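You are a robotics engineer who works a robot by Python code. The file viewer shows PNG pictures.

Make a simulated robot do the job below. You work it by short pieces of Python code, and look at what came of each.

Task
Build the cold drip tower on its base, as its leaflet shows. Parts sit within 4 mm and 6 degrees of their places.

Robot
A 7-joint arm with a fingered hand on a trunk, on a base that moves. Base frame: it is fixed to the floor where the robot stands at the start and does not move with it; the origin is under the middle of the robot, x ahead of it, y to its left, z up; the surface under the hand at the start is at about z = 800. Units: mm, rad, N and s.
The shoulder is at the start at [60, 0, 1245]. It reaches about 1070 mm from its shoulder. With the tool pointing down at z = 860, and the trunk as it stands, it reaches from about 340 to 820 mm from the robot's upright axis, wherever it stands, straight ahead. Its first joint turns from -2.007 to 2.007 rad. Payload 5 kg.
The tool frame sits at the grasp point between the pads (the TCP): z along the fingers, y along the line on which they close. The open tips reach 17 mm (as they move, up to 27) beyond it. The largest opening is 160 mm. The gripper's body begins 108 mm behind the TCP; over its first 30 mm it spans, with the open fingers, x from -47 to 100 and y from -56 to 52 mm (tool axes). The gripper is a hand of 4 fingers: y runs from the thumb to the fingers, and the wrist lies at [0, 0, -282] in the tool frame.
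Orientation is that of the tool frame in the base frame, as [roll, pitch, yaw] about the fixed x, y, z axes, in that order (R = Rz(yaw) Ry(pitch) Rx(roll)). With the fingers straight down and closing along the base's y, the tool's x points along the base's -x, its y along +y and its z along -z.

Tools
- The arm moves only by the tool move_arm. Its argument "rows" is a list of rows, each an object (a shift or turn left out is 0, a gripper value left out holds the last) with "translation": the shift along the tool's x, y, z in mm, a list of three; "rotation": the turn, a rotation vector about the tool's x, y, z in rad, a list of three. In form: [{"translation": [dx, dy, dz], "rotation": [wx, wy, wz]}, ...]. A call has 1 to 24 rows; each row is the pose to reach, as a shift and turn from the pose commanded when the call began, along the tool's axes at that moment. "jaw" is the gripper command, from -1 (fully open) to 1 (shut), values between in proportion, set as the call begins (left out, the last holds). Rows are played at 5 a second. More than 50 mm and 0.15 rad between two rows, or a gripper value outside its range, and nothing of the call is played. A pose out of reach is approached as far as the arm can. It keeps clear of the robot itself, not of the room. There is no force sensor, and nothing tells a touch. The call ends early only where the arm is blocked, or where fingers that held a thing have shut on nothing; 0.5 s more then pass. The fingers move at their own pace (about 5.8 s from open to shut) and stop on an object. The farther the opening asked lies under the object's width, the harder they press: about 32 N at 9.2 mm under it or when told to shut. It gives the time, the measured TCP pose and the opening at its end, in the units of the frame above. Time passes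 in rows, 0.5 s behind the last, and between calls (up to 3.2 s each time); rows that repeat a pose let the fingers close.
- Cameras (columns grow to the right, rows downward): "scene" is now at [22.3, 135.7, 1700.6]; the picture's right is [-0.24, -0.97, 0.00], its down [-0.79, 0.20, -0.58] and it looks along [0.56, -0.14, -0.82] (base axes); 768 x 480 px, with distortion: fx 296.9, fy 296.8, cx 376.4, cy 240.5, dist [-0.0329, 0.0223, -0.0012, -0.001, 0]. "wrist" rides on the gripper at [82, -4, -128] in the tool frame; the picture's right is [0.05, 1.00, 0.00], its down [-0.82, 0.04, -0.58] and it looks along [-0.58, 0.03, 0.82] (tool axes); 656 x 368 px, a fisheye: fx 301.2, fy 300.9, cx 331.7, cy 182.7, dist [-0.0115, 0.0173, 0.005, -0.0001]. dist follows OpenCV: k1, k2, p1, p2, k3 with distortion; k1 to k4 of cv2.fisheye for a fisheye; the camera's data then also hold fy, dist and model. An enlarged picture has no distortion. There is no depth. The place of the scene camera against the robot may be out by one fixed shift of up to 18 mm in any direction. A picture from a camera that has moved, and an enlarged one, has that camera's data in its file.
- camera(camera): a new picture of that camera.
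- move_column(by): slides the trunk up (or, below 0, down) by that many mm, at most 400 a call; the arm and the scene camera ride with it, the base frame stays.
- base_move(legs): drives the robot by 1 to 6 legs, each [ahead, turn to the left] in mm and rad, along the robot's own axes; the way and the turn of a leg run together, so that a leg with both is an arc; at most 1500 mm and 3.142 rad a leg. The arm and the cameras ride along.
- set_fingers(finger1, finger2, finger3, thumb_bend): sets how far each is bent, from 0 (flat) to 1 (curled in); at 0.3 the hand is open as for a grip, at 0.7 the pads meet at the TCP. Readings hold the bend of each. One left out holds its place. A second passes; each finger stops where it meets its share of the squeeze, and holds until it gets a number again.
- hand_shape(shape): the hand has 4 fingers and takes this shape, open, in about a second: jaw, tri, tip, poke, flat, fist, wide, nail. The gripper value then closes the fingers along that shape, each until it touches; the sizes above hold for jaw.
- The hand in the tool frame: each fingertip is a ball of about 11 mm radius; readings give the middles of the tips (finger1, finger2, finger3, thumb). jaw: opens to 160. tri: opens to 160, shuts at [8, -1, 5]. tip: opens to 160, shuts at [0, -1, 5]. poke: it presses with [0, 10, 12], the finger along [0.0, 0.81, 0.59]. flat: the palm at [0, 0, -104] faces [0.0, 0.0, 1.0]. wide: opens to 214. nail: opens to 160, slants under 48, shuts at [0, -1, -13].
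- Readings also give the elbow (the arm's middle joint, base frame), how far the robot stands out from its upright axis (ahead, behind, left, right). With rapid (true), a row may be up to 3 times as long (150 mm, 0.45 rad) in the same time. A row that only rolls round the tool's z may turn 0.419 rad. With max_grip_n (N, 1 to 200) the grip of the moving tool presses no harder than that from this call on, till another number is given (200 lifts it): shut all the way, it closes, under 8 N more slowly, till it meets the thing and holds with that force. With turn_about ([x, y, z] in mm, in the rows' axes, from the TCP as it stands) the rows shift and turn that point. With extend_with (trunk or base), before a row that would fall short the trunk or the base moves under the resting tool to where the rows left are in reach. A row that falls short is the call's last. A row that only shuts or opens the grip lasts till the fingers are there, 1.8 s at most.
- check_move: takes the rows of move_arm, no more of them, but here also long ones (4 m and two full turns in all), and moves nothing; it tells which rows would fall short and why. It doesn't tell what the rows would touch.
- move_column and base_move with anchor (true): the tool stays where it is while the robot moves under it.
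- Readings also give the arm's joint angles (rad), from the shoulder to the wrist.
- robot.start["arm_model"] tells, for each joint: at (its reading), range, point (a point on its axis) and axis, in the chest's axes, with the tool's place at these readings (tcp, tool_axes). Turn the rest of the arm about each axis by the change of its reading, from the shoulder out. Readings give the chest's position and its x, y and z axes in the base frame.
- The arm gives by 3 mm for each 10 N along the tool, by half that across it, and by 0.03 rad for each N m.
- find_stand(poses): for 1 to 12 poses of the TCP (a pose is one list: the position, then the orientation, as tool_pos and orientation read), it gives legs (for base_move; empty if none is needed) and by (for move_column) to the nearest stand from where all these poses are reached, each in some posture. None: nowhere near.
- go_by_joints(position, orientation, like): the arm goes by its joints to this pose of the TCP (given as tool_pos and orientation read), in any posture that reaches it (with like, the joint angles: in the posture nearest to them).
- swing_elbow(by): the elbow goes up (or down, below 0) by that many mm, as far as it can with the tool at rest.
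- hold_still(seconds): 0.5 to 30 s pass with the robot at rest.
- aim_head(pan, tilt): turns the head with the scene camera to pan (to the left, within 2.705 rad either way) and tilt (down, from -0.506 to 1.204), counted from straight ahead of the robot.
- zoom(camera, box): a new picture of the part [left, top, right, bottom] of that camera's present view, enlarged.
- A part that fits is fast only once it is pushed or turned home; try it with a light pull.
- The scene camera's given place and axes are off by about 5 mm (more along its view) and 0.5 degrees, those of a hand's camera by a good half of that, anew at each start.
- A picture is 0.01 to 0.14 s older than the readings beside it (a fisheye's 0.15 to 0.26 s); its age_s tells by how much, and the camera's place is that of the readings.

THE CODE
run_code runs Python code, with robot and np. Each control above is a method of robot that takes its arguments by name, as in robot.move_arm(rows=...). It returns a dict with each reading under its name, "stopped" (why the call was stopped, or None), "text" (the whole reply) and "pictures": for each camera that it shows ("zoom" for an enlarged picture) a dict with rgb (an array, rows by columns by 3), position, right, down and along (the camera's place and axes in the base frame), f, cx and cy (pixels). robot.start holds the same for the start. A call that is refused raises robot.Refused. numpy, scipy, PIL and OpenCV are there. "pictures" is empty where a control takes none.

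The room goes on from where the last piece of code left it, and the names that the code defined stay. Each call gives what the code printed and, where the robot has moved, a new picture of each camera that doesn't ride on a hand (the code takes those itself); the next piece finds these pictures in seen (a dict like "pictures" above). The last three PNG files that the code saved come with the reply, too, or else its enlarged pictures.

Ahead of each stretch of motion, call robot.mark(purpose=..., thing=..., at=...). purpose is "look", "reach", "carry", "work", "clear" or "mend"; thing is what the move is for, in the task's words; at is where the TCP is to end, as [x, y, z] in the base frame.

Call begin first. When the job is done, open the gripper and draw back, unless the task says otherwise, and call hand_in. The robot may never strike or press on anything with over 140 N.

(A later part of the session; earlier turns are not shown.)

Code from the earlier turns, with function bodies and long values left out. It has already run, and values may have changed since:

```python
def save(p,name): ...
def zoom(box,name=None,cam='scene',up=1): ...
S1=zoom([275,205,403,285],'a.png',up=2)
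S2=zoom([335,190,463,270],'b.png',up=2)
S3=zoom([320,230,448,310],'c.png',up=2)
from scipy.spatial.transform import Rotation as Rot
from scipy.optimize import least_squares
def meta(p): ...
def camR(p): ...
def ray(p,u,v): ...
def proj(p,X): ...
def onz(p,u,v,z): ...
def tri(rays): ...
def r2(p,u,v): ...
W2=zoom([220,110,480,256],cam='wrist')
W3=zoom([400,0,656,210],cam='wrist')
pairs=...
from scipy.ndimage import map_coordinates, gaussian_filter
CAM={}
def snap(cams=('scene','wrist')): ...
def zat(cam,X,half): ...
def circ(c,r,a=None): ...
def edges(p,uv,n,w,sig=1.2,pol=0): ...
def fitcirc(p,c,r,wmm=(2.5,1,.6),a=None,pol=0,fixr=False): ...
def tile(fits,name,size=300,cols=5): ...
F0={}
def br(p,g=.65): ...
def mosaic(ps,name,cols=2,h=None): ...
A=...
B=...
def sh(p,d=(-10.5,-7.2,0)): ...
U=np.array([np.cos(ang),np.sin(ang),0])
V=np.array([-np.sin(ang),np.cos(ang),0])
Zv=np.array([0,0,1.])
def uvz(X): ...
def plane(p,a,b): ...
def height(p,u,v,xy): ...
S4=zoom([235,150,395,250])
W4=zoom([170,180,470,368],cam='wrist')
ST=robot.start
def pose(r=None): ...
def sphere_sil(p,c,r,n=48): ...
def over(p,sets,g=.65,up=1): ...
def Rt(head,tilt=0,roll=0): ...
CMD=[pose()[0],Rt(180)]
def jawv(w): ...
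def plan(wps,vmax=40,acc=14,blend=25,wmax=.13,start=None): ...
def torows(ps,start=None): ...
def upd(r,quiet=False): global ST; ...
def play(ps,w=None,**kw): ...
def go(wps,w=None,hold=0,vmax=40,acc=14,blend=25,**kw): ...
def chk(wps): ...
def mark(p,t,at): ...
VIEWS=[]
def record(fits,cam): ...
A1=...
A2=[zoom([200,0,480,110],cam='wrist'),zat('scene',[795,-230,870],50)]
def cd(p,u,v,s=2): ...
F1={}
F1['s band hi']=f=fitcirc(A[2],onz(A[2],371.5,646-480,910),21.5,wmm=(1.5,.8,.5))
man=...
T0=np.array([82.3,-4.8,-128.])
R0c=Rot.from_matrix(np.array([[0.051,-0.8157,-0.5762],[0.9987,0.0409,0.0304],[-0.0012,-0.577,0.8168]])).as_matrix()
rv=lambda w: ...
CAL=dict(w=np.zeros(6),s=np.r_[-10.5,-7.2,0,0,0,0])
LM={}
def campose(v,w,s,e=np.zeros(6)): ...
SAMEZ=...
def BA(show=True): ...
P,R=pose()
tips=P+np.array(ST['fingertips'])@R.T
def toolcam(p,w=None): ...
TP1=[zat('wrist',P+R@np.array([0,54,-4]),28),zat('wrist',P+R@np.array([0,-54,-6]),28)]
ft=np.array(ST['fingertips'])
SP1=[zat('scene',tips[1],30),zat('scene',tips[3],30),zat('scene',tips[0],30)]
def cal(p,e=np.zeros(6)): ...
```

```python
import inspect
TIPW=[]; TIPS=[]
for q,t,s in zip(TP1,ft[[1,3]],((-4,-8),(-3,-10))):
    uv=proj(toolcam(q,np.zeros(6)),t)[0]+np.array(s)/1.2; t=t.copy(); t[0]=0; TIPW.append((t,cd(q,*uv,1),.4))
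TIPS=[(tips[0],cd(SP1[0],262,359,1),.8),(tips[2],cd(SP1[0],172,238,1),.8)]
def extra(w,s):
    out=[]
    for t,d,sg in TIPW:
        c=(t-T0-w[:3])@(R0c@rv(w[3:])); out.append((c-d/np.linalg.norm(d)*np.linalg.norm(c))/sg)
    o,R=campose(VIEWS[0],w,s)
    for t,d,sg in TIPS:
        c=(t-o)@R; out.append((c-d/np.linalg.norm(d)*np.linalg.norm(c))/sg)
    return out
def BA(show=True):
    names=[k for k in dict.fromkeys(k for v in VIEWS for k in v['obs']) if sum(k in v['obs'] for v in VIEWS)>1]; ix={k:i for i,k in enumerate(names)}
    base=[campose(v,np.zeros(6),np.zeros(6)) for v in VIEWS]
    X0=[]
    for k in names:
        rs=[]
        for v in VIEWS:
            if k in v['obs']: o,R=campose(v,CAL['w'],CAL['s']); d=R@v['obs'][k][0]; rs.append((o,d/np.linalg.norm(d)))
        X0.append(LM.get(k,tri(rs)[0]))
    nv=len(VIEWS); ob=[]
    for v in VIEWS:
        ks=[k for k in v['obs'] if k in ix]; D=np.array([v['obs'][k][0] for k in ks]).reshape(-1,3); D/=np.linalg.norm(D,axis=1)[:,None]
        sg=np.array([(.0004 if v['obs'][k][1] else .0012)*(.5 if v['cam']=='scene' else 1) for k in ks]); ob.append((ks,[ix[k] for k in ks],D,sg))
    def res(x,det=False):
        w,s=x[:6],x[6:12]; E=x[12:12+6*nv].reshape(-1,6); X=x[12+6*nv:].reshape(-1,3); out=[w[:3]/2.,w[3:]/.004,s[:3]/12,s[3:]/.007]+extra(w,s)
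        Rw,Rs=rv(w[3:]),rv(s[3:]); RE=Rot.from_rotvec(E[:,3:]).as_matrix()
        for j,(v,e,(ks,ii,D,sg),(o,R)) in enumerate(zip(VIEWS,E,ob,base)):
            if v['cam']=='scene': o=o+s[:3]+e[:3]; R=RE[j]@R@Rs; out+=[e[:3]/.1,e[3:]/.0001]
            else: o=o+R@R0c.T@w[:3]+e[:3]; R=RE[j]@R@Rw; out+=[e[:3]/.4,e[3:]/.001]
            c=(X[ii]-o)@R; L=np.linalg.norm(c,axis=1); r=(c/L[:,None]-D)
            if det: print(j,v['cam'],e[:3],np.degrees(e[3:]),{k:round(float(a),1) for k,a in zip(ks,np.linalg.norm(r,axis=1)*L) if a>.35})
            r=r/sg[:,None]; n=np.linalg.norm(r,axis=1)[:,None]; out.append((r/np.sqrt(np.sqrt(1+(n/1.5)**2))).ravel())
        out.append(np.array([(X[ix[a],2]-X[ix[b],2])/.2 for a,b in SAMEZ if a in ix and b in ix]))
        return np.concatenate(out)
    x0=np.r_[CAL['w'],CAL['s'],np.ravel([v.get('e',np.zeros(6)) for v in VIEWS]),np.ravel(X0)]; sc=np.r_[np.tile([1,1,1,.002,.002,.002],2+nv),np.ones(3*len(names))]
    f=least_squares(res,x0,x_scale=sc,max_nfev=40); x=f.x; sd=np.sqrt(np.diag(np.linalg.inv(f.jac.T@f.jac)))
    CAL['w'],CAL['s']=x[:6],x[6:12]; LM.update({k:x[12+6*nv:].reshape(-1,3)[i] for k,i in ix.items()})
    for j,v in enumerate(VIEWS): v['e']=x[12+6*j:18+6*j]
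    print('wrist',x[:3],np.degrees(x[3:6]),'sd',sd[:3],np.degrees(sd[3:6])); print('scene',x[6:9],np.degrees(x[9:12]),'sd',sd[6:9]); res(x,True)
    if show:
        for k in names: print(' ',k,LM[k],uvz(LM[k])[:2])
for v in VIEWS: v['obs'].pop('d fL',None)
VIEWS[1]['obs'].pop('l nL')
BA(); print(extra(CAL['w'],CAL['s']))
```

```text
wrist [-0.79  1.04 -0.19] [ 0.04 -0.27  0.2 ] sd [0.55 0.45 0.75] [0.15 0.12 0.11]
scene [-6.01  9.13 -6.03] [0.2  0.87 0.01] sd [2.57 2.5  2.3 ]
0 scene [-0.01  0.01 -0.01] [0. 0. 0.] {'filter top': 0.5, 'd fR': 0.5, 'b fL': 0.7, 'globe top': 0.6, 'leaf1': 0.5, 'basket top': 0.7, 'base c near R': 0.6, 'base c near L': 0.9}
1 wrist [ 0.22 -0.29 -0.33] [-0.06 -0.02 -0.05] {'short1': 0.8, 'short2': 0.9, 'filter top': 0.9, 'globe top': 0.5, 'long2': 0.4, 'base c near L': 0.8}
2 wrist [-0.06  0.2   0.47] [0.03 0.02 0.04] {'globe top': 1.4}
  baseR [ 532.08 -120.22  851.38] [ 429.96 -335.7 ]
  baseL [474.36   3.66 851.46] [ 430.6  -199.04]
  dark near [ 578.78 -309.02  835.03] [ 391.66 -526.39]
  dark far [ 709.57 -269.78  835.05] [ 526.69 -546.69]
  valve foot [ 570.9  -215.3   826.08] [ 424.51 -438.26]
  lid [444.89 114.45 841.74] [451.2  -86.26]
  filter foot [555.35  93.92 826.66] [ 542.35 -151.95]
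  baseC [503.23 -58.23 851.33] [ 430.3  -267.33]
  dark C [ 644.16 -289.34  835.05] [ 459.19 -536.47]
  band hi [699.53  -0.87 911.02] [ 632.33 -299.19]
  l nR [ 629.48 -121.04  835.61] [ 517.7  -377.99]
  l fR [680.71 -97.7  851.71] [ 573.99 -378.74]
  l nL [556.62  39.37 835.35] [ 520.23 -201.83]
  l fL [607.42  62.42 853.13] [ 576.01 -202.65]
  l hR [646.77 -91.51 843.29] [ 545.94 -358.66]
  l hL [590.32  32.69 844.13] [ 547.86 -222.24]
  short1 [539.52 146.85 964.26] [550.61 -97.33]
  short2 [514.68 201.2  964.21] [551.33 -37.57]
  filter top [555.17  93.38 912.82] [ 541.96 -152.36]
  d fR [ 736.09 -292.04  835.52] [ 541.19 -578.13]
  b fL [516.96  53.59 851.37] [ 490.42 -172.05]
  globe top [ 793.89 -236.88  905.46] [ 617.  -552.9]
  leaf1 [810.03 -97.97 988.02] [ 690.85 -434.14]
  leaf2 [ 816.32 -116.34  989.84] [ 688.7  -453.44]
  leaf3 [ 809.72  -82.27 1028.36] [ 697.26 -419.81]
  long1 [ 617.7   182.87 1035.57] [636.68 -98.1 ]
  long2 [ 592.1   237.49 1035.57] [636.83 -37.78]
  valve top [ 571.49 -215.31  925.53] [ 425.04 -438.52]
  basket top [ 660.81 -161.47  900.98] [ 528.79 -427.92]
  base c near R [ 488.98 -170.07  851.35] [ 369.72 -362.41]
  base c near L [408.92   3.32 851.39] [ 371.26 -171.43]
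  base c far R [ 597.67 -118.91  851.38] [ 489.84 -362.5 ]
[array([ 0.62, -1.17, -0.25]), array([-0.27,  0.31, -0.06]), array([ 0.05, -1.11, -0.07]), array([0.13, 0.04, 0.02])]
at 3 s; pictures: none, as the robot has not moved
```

```python
CMD[0]=CMD[0]+[.8,.4,0]
PIN=np.array([0,0,5.2])
def grip(w,n=1,**kw): return play([(CMD[0].copy(),CMD[1].copy())]*n,w,**kw)
Rc=Rt(205,18,-2.2); G=np.array([699.3,-1.0,906.])-Rc@PIN
mark('reach','carafe',G)
go([(G-Rc[:,2]*8+[0,0,22],Rc),(G,Rc)],w=58,vmax=25,acc=9,blend=12)
grip(0,max_grip_n=16)
snap(); q=zat('wrist',[699,-1,890],65); mosaic([q,CAM['wrist']],'a.png')
```

```text
t 5.1 stop None P [698.5  -1.4 909.6] err [ 0.58  0.45 -1.34] rot(deg) [-0.23  0.27  0.01] grip 58.4 
   tips [[30.4, 125.2, -14.5], [0.1, 38.8, 6.4], [-30.4, 123.5, -15.0], [0.2, -42.1, 3.6]] q [0.253, 0.834, 0.22, 1.719, -0.019, 0.41, -2.302] chest [0.9, -0.1, 1246.1]
t 6.8 stop None P [698.4  -1.3 909.2] err [ 0.48  0.55 -1.74] rot(deg) [-0.23  0.27  0.01] grip 40.1 
   tips [[30.7, 109.0, -3.7], [-0.2, 28.4, 6.2], [-30.7, 109.8, -3.7], [-0.1, -32.1, 3.8]] q [0.251, 0.834, 0.22, 1.719, -0.019, 0.408, -2.302] chest [1.0, -0.2, 1246.0]
at 7 s; pictures: scene, a.png
```

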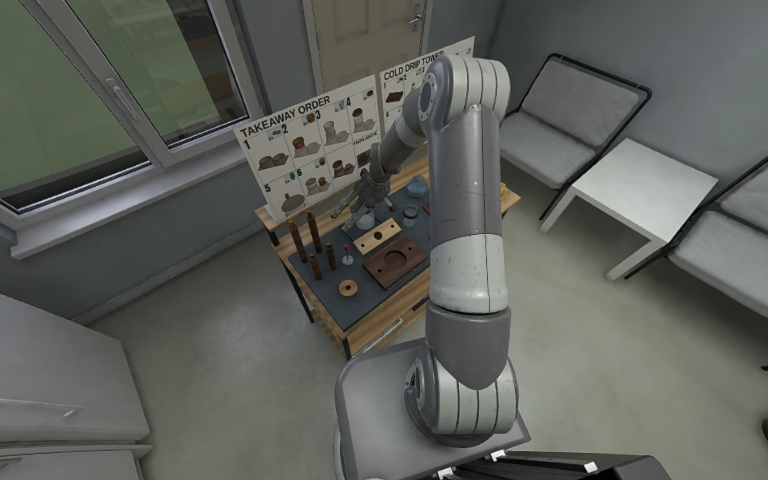

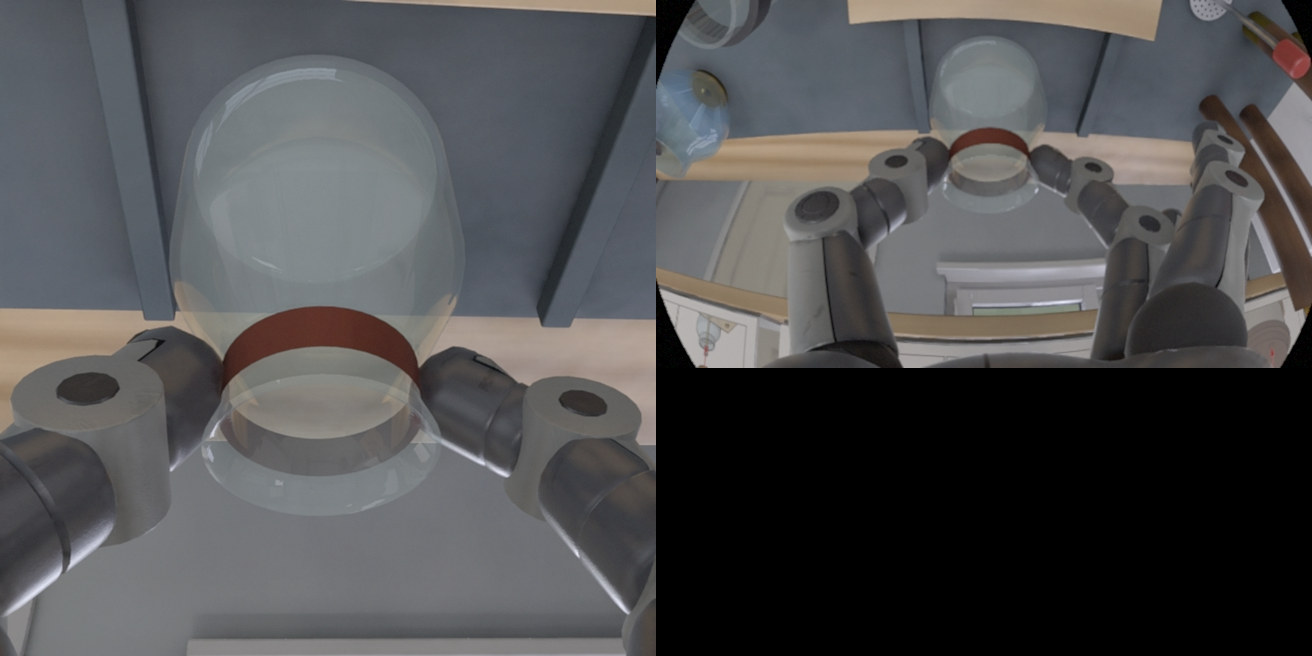

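```python
def fitcirc3(p,c,r,a=None,**kw):
    f=fitcirc(p,c,r,a=a,**kw); o=p['position']; f['c3']=o+(f['c']-o)*r/f['r']; return f
q=cal(q); f=fitcirc3(q,[699.5,-1,901.5],21.45,a=np.radians(np.linspace(135,275,40)),wmm=(1.5,.8,.5)); print(f['c'],f['r'],f['c3'])
P,R=pose(); print('in hand',(f['c']-P)@R); inh=(f['c']-P)@R
off=CMD[0]-f['c']
T=np.r_[LM['baseC'][:2],901.5+38]+off
mark('carry','carafe',T-[0,0,26])
go([(CMD[0]+[-3,-1,52],Rc),(T+[0,0,16],Rc),(T,Rc)],vmax=32,acc=9,blend=22)
snap(); P,R=pose(); X=P+R@inh
A3=[zat('wrist',X-[0,0,30],75),zat('scene',X-[0,0,30],60),CAM['wrist']]; mosaic(A3,'a.png')
```

```text
[698.03  -1.78 901.5 ] 21.258765397001937 [698.96  -1.27 900.55]
in hand [ 2.84 -0.56  7.16]
t 9.7 stop None P [502.3 -58.7 947.8] err [-0.82 -0.39 -1.14] rot(deg) [-0.23  0.27  0.01] grip 40.1 
   tips [[29.2, 96.2, 4.1], [-0.2, 28.4, 6.2], [-30.0, 96.2, 4.9], [-0.1, -32.1, 3.8]] q [0.691, 0.518, 0.45, 2.321, 0.087, 0.161, -2.48] chest [0.9, -0.3, 1246.5]
at 10 s; pictures: scene, a.png
```

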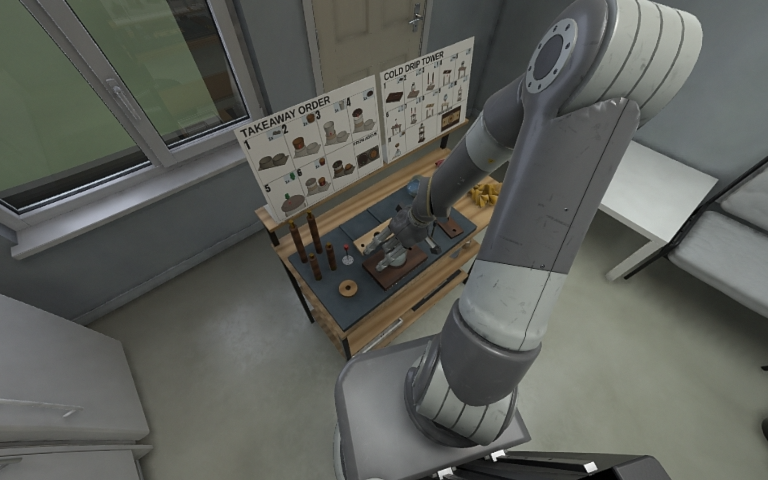

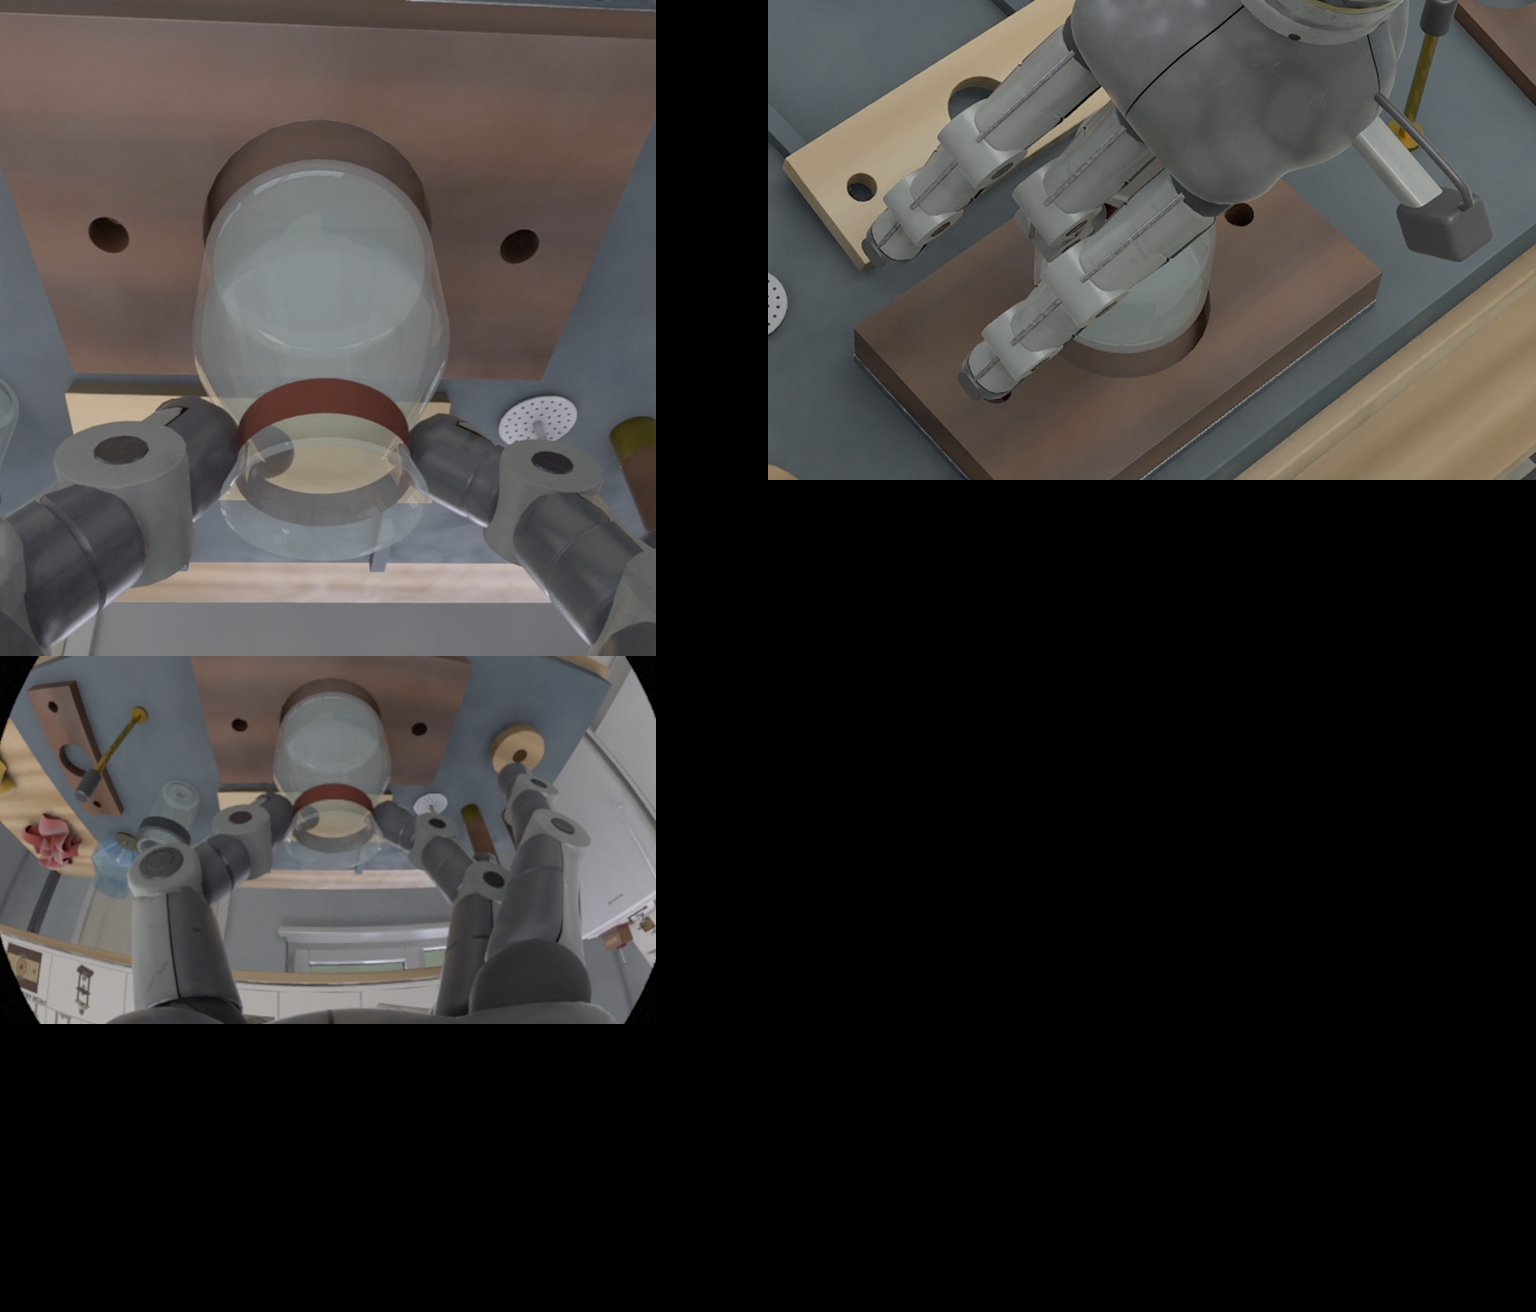

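```python
LF=[zoom([420,40,484,100]),zoom([420,80,484,135]),zoom([385,110,450,160]),zoom([385,75,450,125])]
mosaic(LF,'a.png')
RAD={'baseR':6.45,'baseL':6.45,'dark near':6.7,'dark far':6.7,'valve foot':8.45,'lid':8.4,'filter foot':18.6,'baseC':37.6,'dark C':23.9}
def landmarks(keys,cam='wrist',arcs={},name='b.png'):
    F={}
    for k in keys:
        try:
            q=cal(zat(cam,LM[k],RAD[k]*1.7+3)); a=arcs.get(k); F[k]=f=fitcirc(q,LM[k],RAD[k],a=None if a is None else np.radians(np.linspace(*a,50)),wmm=(2,1,.5)); print(k,f['c']-LM[k],round(f['r'],2),round(f['res'],3))
        except Exception as e: print(k,'failed',e)
    record(F,cam); tile(F,name,cols=6,size=250); return F
F=landmarks(['baseR','baseL','dark near','valve foot','lid','baseC'],arcs={'baseC':(135,275)})
BA(False)
```

```text
baseR [-0.49  0.01  0.  ] 6.42 0.018
baseL [-0.39 -0.22  0.  ] 6.42 0.013
dark near [-0.63  0.43  0.  ] 6.42 0.013
valve foot [-0.61  0.16  0.  ] 8.48 0.023
lid [-0.52 -0.04  0.  ] 8.42 0.016
baseC [-0.32 -0.19  0.  ] 37.55 0.044
wrist [-0.87  1.08 -0.18] [ 0.05 -0.29  0.18] sd [0.51 0.42 0.71] [0.12 0.11 0.1 ]
scene [-6.28  8.89 -5.5 ] [0.19 0.86 0.  ] sd [2.23 2.29 2.08]
0 scene [-0.01  0.01 -0.01] [0. 0. 0.] {'filter top': 0.5, 'd fR': 0.6, 'b fL': 0.7, 'globe top': 0.7, 'leaf1': 0.5, 'long2': 0.4, 'basket top': 0.7, 'base c near R': 0.6, 'base c near L': 0.9}
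1 wrist [ 0.21 -0.35 -0.29] [-0.05 -0.02 -0.05] {'short1': 0.9, 'short2': 1.0, 'filter top': 1.0, 'globe top': 0.5, 'long2': 0.5, 'base c near L': 0.8}
2 wrist [-0.12  0.19  0.43] [0.04 0.03 0.04] {'globe top': 1.3}
3 wrist [0.1  0.05 0.02] [-0.01 -0.01 -0.01] {}
at 10 s; pictures: a.png, b.png
```

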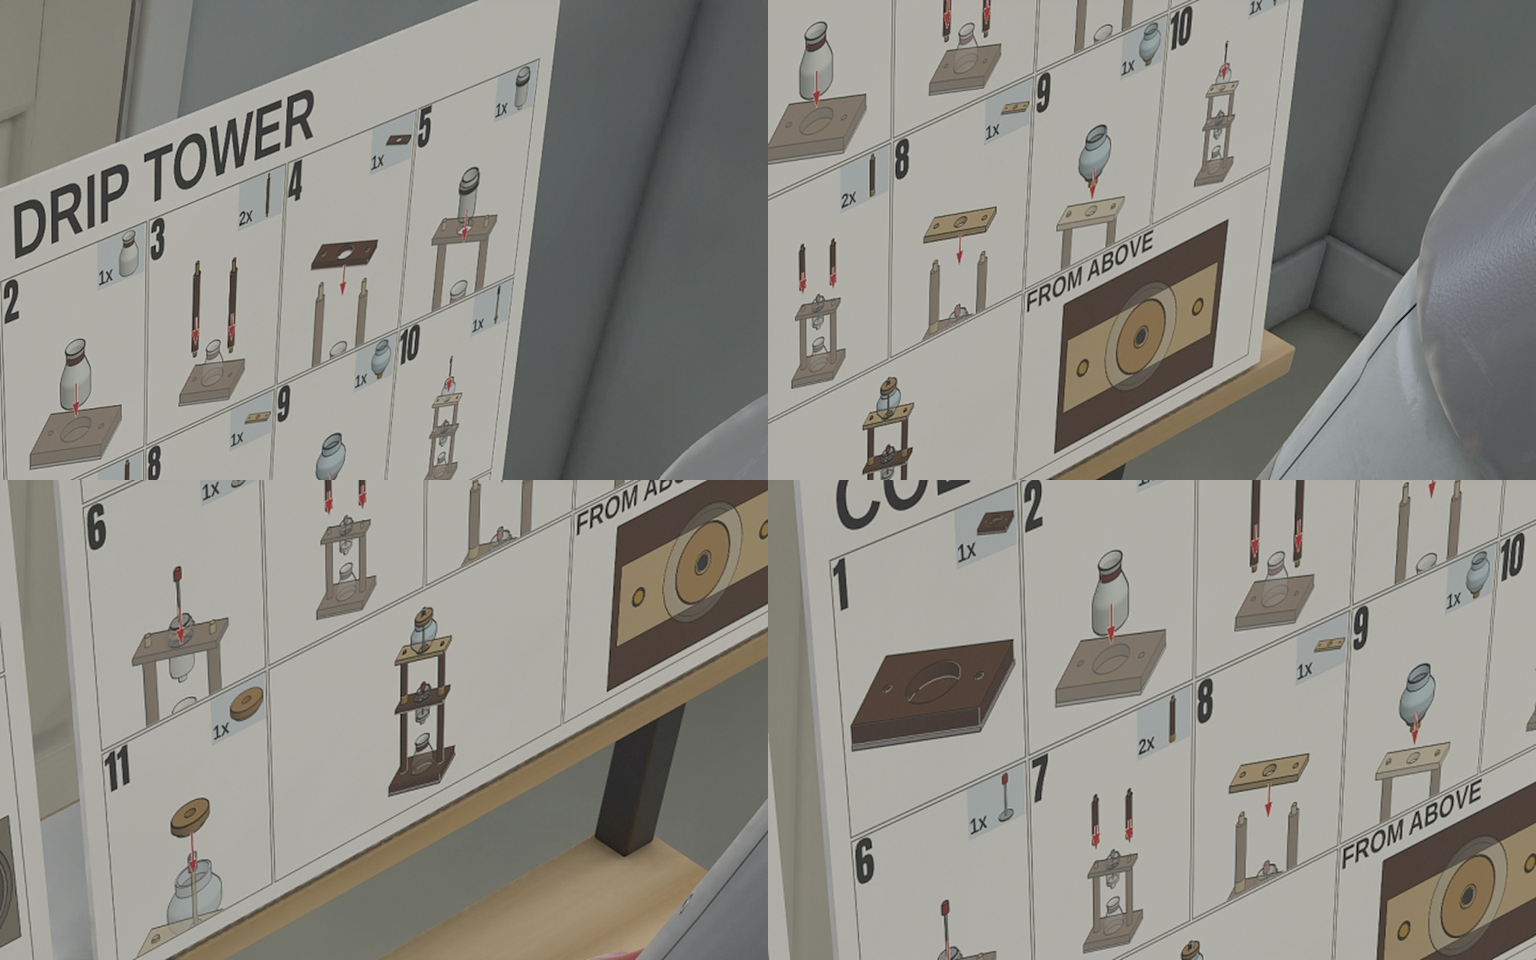

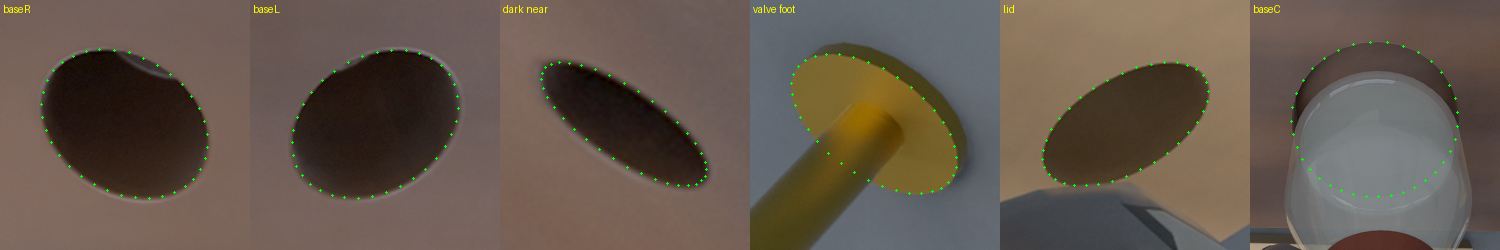

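```python
def calv(p,j):
    o,Rr=campose(VIEWS[j],CAL['w'],CAL['s'],VIEWS[j].get('e',np.zeros(6))); q=dict(p); q.update(position=o,right=Rr[:,0],down=Rr[:,1],along=Rr[:,2]); return q
arc=lambda a,b,n=50:np.radians(np.linspace(a,b,n))
F={}
F['g bot']=fitcirc(q,onz(q,316,170,826),36,a=arc(125,285),wmm=(1.5,.8,.5)); print(F['g bot']['c'],F['g bot']['r'])
q3=calv(A3[0],3)
F['n bot']=fitcirc(q3,onz(q3,320,262,864.5),36,a=arc(125,285),wmm=(1.5,.8,.5)); print(F['n bot']['c'],F['n bot']['r'])
F['n band']=fitcirc(q3,[502.5,-58.5,940],21.3,a=arc(135,275),wmm=(1.5,.8,.5)); print(F['n band']['c'],F['n band']['r'])
print(LM['baseC'])
def depthfit(p,c,r,zs,a):
    best=[]
    im=gaussian_filter(np.sqrt(p['rgb'].astype(float)+4),(1.2,1.2,0))
    for z in zs:
        vals=[]
        for dr in (-.35,.35):
            uv=proj(p,circ([c[0],c[1],z],r+dr,a)); vals.append(np.stack([map_coordinates(im[...,k],[uv[:,1],uv[:,0]],order=1) for k in range(3)],-1))
        best.append(np.linalg.norm((vals[0]-vals[1]).mean(0)))
    return zs[int(np.argmax(best))],max(best)
print('recess floor',depthfit(calv(F0['wrist','baseC']['p'],1),LM['baseC'],37.6,np.arange(820,848,.25),arc(30,120)),depthfit(calv(F0['scene','baseC']['p'],0),LM['baseC'],37.6,np.arange(820,848,.25),arc(-70,30)))
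print('hole floor',depthfit(calv(F0['wrist','baseR']['p'],1),LM['baseR'],6.45,np.arange(820,848,.25),arc(10,100)),depthfit(calv(F0['scene','baseL']['p'],0),LM['baseL'],6.45,np.arange(828,848,.25),arc(-40,10)))
print('dark underside',depthfit(calv(F0['wrist','dark C']['p'],1),LM['dark C'],23.9,np.arange(815,833,.25),arc(-70,30)),depthfit(calv(F0['scene','dark C']['p'],0),LM['dark C'],23.9,np.arange(815,833,.25),arc(-80,10)))
print('lid underside',depthfit(calv(F0['scene','lid']['p'],0),LM['lid'],8.4,np.arange(815,838,.25),arc(-50,40)))
tile(F,'a.png',size=500)
```

```text
[695.05  -2.72 826.  ] 35.00896136723574
[501.64 -58.53 864.5 ] 35.32839723731862
[503.75 -58.42 940.  ] 21.283699799977665
[503.23 -58.37 851.07]
recess floor (np.float64(833.5), np.float64(2.6665390576539787)) (np.float64(833.25), np.float64(1.666862713348004))
hole floor (np.float64(832.25), np.float64(3.3265372463229563)) (np.float64(833.5), np.float64(1.9566423931562618))
dark underside (np.float64(823.25), np.float64(2.762877910162775)) (np.float64(823.5), np.float64(1.5859545521508618))
lid underside (np.float64(823.75), np.float64(0.9360228668537571))
at 10 s; pictures: a.png
```

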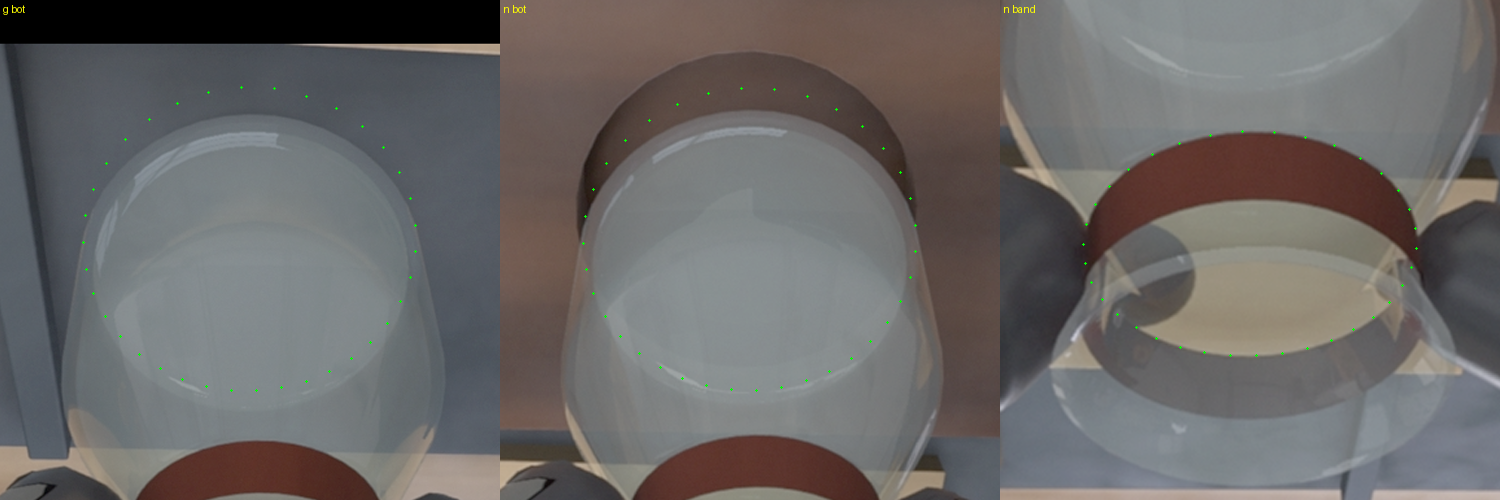

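```python
F={}
F['g bot']=fitcirc(q,onz(q,317,55,827)+U*36,36,a=arc(135,275),wmm=(1.2,.8,.5),pol=-1); print(F['g bot']['c'],F['g bot']['r'])
F['n bot']=fitcirc(q3,onz(q3,320,160,865.5)+U*36,36,a=arc(135,275),wmm=(1.2,.8,.5),pol=-1); print(F['n bot']['c'],F['n bot']['r'])
s3=cal(A3[1]); F['s bot']=fitcirc(s3,F['n bot']['c'],36,a=arc(150,250),wmm=(1.5,.8,.5),pol=-1,fixr=True); print(F['s bot']['c'],F['s bot']['r'])
tile(F,'a.png',size=500)
```

```text
[700.32  -0.01 827.  ] 36.61524729946706
[506.13 -56.54 865.5 ] 36.76032472009971
[504.86 -57.93 865.5 ] 36
at 10 s; pictures: a.png
```

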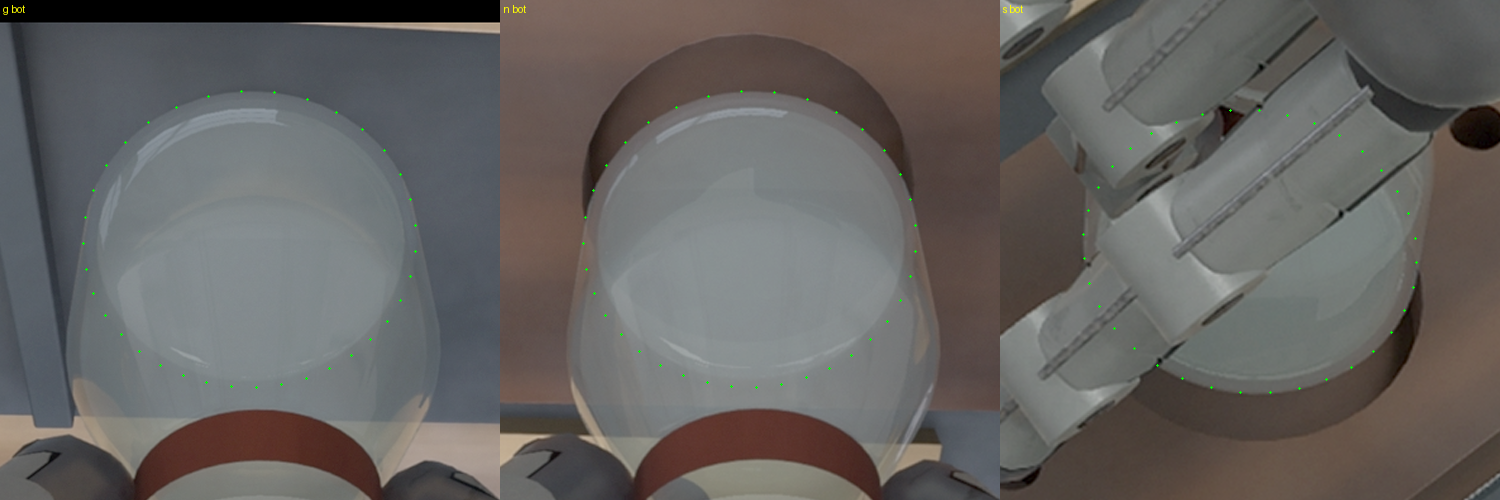

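```python
T=CMD[0]+[-1.4,-.5,0]
mark('carry','carafe',T-[0,0,29])
go([(T-[0,0,6],Rc),(T-[0,0,29],Rc)],vmax=8,acc=4,blend=3)
snap(); P,R=pose(); X=P+R@inh
A4=[zat('wrist',X-[0,0,30],75),zat('scene',X-[0,0,30],60)]; mosaic(A4,'a.png')
```

```text
t 11.3 stop None P [500.8 -58.2 919.7] err [-0.92  0.61 -0.24] rot(deg) [-0.23  0.27  0.01] grip 40.1 
   tips [[29.2, 96.2, 4.1], [-0.2, 28.4, 6.2], [-30.0, 96.2, 4.9], [-0.1, -32.1, 3.8]] q [0.67, 0.595, 0.424, 2.316, 0.086, 0.08, -2.461] chest [0.7, -0.1, 1246.4]
at 11 s; pictures: scene, a.png
```

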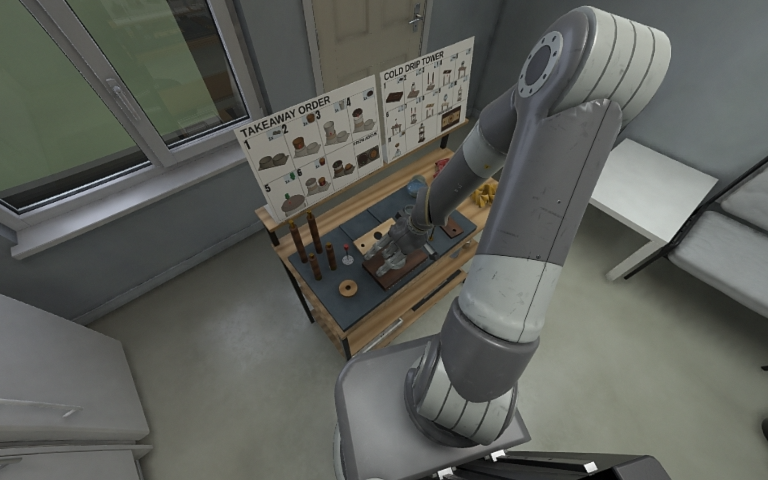

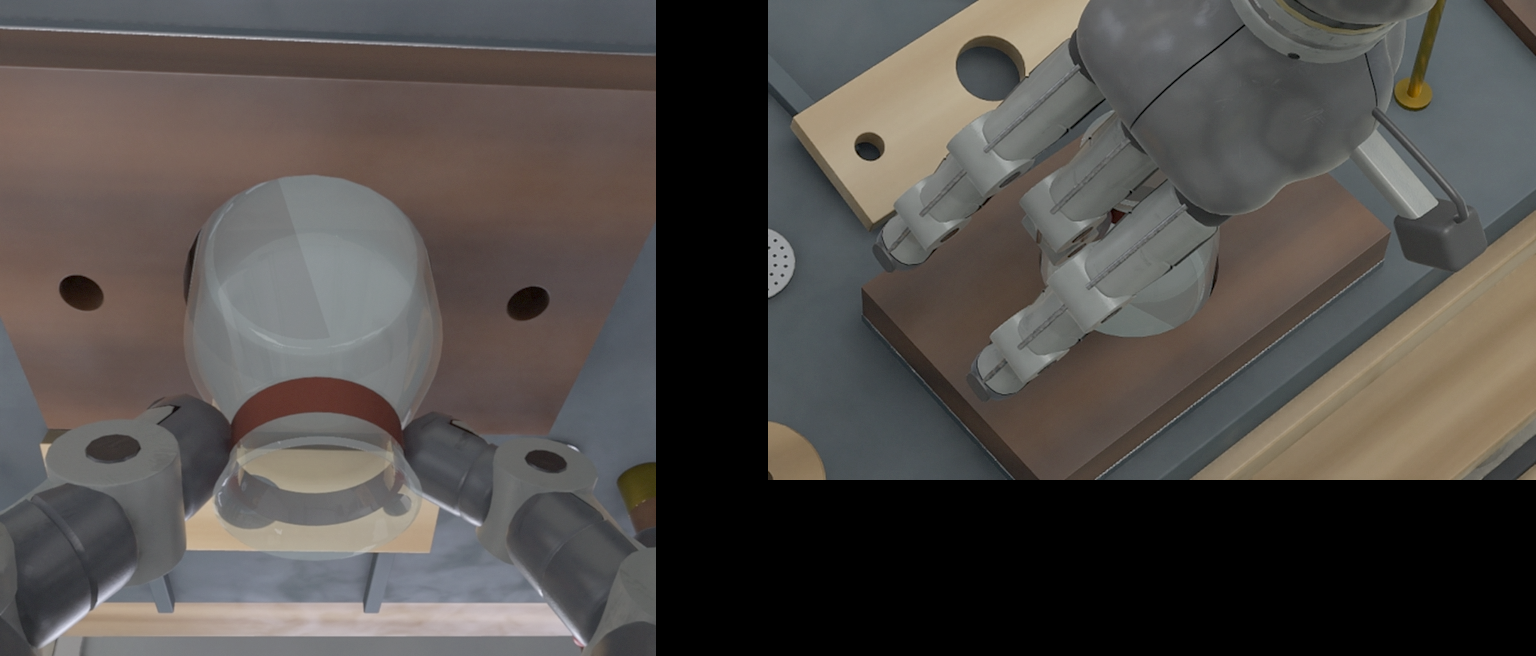

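```python
def onx(p,u,v,x):
    o,d=ray(toolcam(p),u,v); return o+d*(x-o[0])/d[0]
def fe_ray(p,u,v):
    x=(u-p['cx'])/p['f']; y=(v-p['cy'])/p['fy']; td=np.hypot(x,y); th=td; k=p['dist']
    for _ in range(20): th=td/(1+k[0]*th**2+k[1]*th**4+k[2]*th**6+k[3]*th**8)
    return np.array(p['position']),camR(p)@np.array([x/td*np.sin(th),y/td*np.sin(th),np.cos(th)])
def fx(u,v,x):
    o,d=fe_ray(toolcam(CAM['wrist']),u,v); return o+d*(x-o[0])/d[0]
print('72:',fx(424/2,321/2,14.5),fx(283/2,422/2,16.5),fx(921/2,343/2,12.5),fx(1020/2,458/2,14),'spare',fx(1165/2,291/2,42.5),fx(1176/2,366/2,44))
print('40:',fx(239,817-656,14.5),fx(157,860-656,16.5),fx(437,823-656,12.5),fx(493,880-656,14),'spare',fx(538,782-656,42.5),fx(562,826-656,44))
print('160:',fx(155,159,14.5),fx(147,210,16.5),'f1',fx(529,124,42.5),fx(557,167,44))
s4=calv(S4,0); s1=calv(S1,0)
def onu(p,u,v,u0):
    o,d=r2(p,u,v); return uvz(o+d*(u0-o@U)/(d@U))
print('leaflet left bottom',uvz(onz(s4,415/2,708/2,988)),'board corner',uvz(onz(s4,335/2,768/2,986)),'edge up',[onu(s4,88,0,u0) for u0 in (710,720,730,740)])
print({k:uvz(LM[k]) for k in ('leaf1','leaf2','leaf3','long1','long2','short1','short2')})
F={}
for k,uv in (('long1',(427,146)),('long2',(217,266)),('short1',(649,498)),('short2',(447,626))):
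    X=height(s1,uv[0]/2,uv[1]/2,LM[k][:2]); F[k]=f=fitcirc(s1,X,12.3,wmm=(1,.6,.4)); F[k+'p']=g=fitcirc(s1,LM[k],5.5,wmm=(.8,.5)); print(k,f['c'],f['r'],g['c'],g['r'])
tile(F,'a.png',cols=4,size=350)
```

```text
72: [ 14.5  -53.95 -19.54] [ 16.5  -69.27 -58.16] [ 12.5   59.63 -17.25] [ 14.    65.91 -58.09] spare [ 42.5  107.74 -37.44] [ 44.    78.96 -69.88]
40: [ 14.5  -41.16 -19.41] [ 16.5  -64.56 -53.66] [ 12.5   48.3  -14.42] [ 14.    59.29 -55.17] spare [ 42.5   90.02 -22.94] [ 44.    71.5  -63.16]
160: [ 14.5  -84.76 -19.13] [ 16.5  -67.17 -57.37] f1 [ 42.5   84.98 -22.25] [ 44.    70.38 -61.51]
leaflet left bottom [693.67 -13.91 988.  ] board corner [689.89  16.85 986.  ] edge up [array([ 710.  ,  -10.06, 1251.47]), array([ 720.  ,  -12.17, 1244.47]), array([ 730.  ,  -14.29, 1237.47]), array([ 740.  ,  -16.4 , 1230.48])]
{'leaf1': array([ 690.95, -434.22,  987.81]), 'leaf2': array([ 688.8 , -453.52,  989.64]), 'leaf3': array([ 697.35, -419.87, 1028.18]), 'long1': array([ 636.78,  -98.03, 1035.32]), 'long2': array([ 636.93,  -37.67, 1035.32]), 'short1': array([550.59, -97.25, 964.07]), 'short2': array([551.31, -37.47, 964.02])}
long1 [ 618.37  183.17 1007.74] 11.963395479476823 [ 617.83  183.31 1035.32] 5.850393521212318
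long2 [ 592.91  237.81 1007.75] 11.988793803160455 [ 592.2   237.94 1035.32] 5.835367614409765
short1 [539.52 147.16 949.47] 11.926116796983596 [539.75 147.12 964.07] 5.8255901223762745
short2 [514.89 201.66 948.36] 11.947329776451474 [514.37 201.66 964.02] 5.805719752741832
at 11 s; pictures: a.png
```

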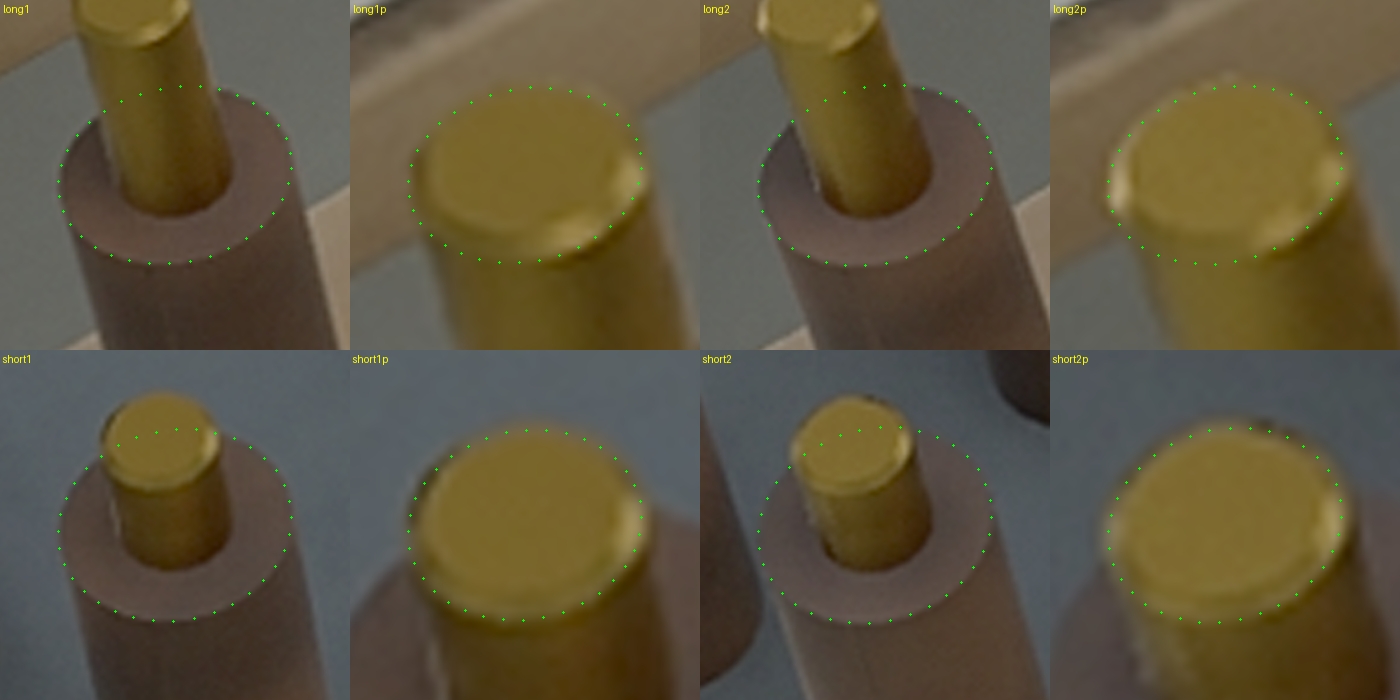

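```python
def hand(w,shape='tip'):
    S=[]
    def chain(x,pts,rs):
        for i in range(len(pts)-1):
            for t in np.linspace(0,1,5): 
                p=np.array(pts[i])*(1-t)+np.array(pts[i+1])*t; S.append([x,p[0],p[1],rs[0]+(i+t)*.5])
        for p,r in zip(pts[1:3],rs[1:3]):
            for dx in (-5,5): S.append([x+dx,p[0],p[1],r+1])
    I=lambda a:np.interp(w,[0,38,72,160],a)
    chain(0,[(-w/2-13,3.7),(I([-27,-41.2,-54,-84.8]),-19.4),(I([-57,-64.6,-69.3,-67.2]),-56),(-40,-110)],[13,14.5,16])
    fg=[(w/2+11,6.4),(I([35,48.3,59.6,85]),I([-11,-14.4,-17.3,-22])),(I([51,59.3,66,70.4]),-58),(35,-108)]
    chain(0,fg,[11,12,13.5])
    for x in (30,-30):
        if shape=='jaw' or (shape=='tri' and x==30): chain(x,fg,[11,12,13.5])
        else:
            chain(x,[(125,-14.6),(107.7,-37.4),(79,-70),(35,-108)],[11,12,13.5]); chain(x,[(96,4.5),(90,-23),(71.5,-63),(35,-108)],[11,12,13.5])
    for x in (-25,0,25):
        for y in (-32,0,32):
            for z in (-128,-150): S.append([x,y,z,26])
    S+=[[86,-4,-132,20],[60,-4,-145,15],[0,0,-190,45],[0,0,-235,50],[0,0,-282,60]]
    return np.array(S)
def d_cyl(X,c,r,z0,z1):
    a=np.hypot(X[:,0]-c[0],X[:,1]-c[1])-r; b=np.maximum(z0-X[:,2],X[:,2]-z1); return np.hypot(np.maximum(a,0),np.maximum(b,0))+np.minimum(np.maximum(a,b),0)
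def d_box(Y,lo,hi):
    d=np.maximum(np.array(lo)-Y,Y-np.array(hi)); return np.linalg.norm(np.maximum(d,0),axis=1)+np.minimum(d.max(1),0)
UV=np.c_[U,V,Zv]
def d_leaf(X):
    Y=X@UV; Y[:,0]-=(Y[:,2]-988)*.157; return d_box(Y,[689,-880,986],[780,-12,1300])
OBS={'leaf':d_leaf,'board':lambda X:d_box(X@UV,[687,-900,965],[800,18,988]),'foam':lambda X:X[:,2]-823.4,'base':lambda X:d_box(X@UV,[370,-363,800],[491,-171,851]),'carafe':lambda X:d_cyl(X,LM['baseC'],26,800,932)}
for k,zs,zt in (('long1',1008,1035),('long2',1008,1035),('short1',949,964),('short2',949,964)):
    OBS[k]=(lambda c,zs,zt:lambda X:np.minimum(d_cyl(X,c,12,800,zs),d_cyl(X,c,6,800,zt)))(LM[k].copy(),zs,zt)
OBS['filter']=lambda X:d_cyl(X,LM['filter top'],8,800,913); OBS['valve']=lambda X:d_cyl(X,LM['valve top'],8,800,926); OBS['basket']=lambda X:d_cyl(X,LM['basket top'],29,800,901); OBS['globe']=lambda X:d_cyl(X,LM['globe top'],40,800,905)
def clear(P,R,w,shape='tip',skip=()):
    H=hand(w,shape); X=P+H[:,:3]@R.T; d={k:float((f(X.copy())-H[:,3]).min()) for k,f in OBS.items() if k not in skip}; k=min(d,key=d.get); return round(d[k],1),k
for name,skip in (('long2',('long2',)),('long1',('long1','long2')),('long1',('long1',))):
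    print(name,skip)
    for tilt in (0,15,30,45):
        row=[]
        for h in (115,135,150,165,180,205,225,245):
            R=Rt(h,tilt,-3); Pg=np.r_[LM[name][:2],999]-R@PIN; row.append((h,)+clear(Pg,R,38,skip=skip))
        print(tilt,row)
```

```text
long2 ('long2',)
0 [(115, -56.9, 'leaf'), (135, -41.7, 'leaf'), (150, -26.2, 'leaf'), (165, -11.0, 'leaf'), (180, 2.5, 'long1'), (205, -9.7, 'long1'), (225, -0.4, 'long1'), (245, -1.3, 'leaf')]
15 [(115, -55.3, 'leaf'), (135, -33.9, 'leaf'), (150, -13.0, 'leaf'), (165, 4.0, 'leaf'), (180, 7.0, 'long1'), (205, -6.8, 'long1'), (225, -9.3, 'long1'), (245, 3.9, 'long1')]
30 [(115, -48.1, 'leaf'), (135, -28.7, 'leaf'), (150, -3.6, 'leaf'), (165, 17.1, 'long1'), (180, 9.7, 'long1'), (205, -1.8, 'long1'), (225, -15.4, 'long1'), (245, -2.5, 'long1')]
45 [(115, -47.7, 'leaf'), (135, -24.2, 'leaf'), (150, 0.3, 'leaf'), (165, 17.4, 'long1'), (180, 10.0, 'long1'), (205, -0.9, 'long1'), (225, -11.6, 'long1'), (245, -8.6, 'long1')]
long1 ('long1', 'long2')
0 [(115, -57.0, 'leaf'), (135, -57.9, 'leaf'), (150, -58.0, 'leaf'), (165, -41.3, 'leaf'), (180, -23.3, 'leaf'), (205, 10.8, 'leaf'), (225, 11.9, 'leaf'), (245, -1.1, 'leaf')]
15 [(115, -58.4, 'leaf'), (135, -56.7, 'leaf'), (150, -50.8, 'leaf'), (165, -37.5, 'leaf'), (180, -21.7, 'leaf'), (205, 17.4, 'leaf'), (225, 28.2, 'board'), (245, 11.1, 'leaf')]
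30 [(115, -56.0, 'leaf'), (135, -54.7, 'leaf'), (150, -44.6, 'leaf'), (165, -34.8, 'leaf'), (180, -17.5, 'leaf'), (205, 21.4, 'leaf'), (225, 28.0, 'short2'), (245, 14.7, 'short2')]
45 [(115, -55.8, 'leaf'), (135, -56.5, 'leaf'), (150, -42.5, 'leaf'), (165, -29.9, 'leaf'), (180, -12.0, 'leaf'), (205, 27.0, 'leaf'), (225, 23.3, 'short2'), (245, 8.4, 'short2')]
long1 ('long1',)
0 [(115, -57.0, 'leaf'), (135, -57.9, 'leaf'), (150, -58.0, 'leaf'), (165, -41.3, 'leaf'), (180, -23.3, 'leaf'), (205, -6.6, 'long2'), (225, -0.8, 'long2'), (245, -1.1, 'leaf')]
15 [(115, -58.4, 'leaf'), (135, -56.7, 'leaf'), (150, -50.8, 'leaf'), (165, -37.5, 'leaf'), (180, -21.7, 'leaf'), (205, -5.8, 'long2'), (225, 3.9, 'long2'), (245, 11.1, 'leaf')]
30 [(115, -56.0, 'leaf'), (135, -54.7, 'leaf'), (150, -44.6, 'leaf'), (165, -34.8, 'leaf'), (180, -17.5, 'leaf'), (205, -4.8, 'long2'), (225, 7.4, 'long2'), (245, 14.7, 'short2')]
45 [(115, -55.8, 'leaf'), (135, -56.5, 'leaf'), (150, -42.5, 'leaf'), (165, -29.9, 'leaf'), (180, -13.3, 'long2'), (205, -2.8, 'long2'), (225, 9.2, 'long2'), (245, 8.4, 'short2')]
at 11 s; pictures: none, as the robot has not moved
```

```python
def pclear(wps,w,shape='tip',skip=(),**kw):
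    return min(clear(p,R,w,shape,skip) for p,R in plan(wps,vmax=10,acc=10,**kw))
Rp=Rt(167,25,-3); Gp=np.r_[LM['long2'][:2],998]-Rp@PIN; PRE=Gp-Rp[:,2]*25+[0,0,45]
up=CMD[0]+[0,0,60]
wps=[(up,Rc),([525,40,1075],Rt(185,22)),(PRE,Rp)]
print(pclear(wps,62,skip=('carafe',)),pclear([(Gp,Rp)],44,skip=('long2',),start=(PRE,Rp)))
if pclear(wps,62,skip=('carafe',))[0]>8:
    mark('clear','carafe',CMD[0]); grip(62)
    mark('reach','long post',Gp); go(wps,blend=35)
    snap(); A5=[zat('wrist',np.r_[LM['long2'][:2],1015],45),zat('wrist',np.r_[LM['long2'][:2],830],45),CAM['wrist'],zat('scene',LM['baseC']+[0,0,30],60)]; mosaic(A5,'a.png')
```

```text
(15.4, 'leaf') (14.9, 'long1')
t 12.8 stop None P [501.1 -58.3 919.6] err [-0.62  0.51 -0.34] rot(deg) [-0.23  0.27  0.01] grip 61.8 
   tips [[30.0, 118.6, -10.2], [0.5, 40.5, 5.2], [-29.6, 119.0, -9.9], [0.2, -43.4, 4.7]] q [0.67, 0.595, 0.424, 2.316, 0.086, 0.08, -2.463] chest [0.9, -0.2, 1246.4]
t 16.0 stop None P [ 580.1  239.7 1071.8] err [0.71 0.6  1.47] rot(deg) [ 0.    0.04 -0.14] grip 62.0 
   tips [[30.0, 118.6, -10.2], [0.5, 40.5, 5.2], [-30.2, 124.4, -14.6], [0.2, -43.4, 4.7]] q [-0.506, 0.382, 0.068, 2.021, -0.822, 0.562, -0.342] chest [1.1, -0.2, 1246.1]
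at 16 s; pictures: scene, a.png
```

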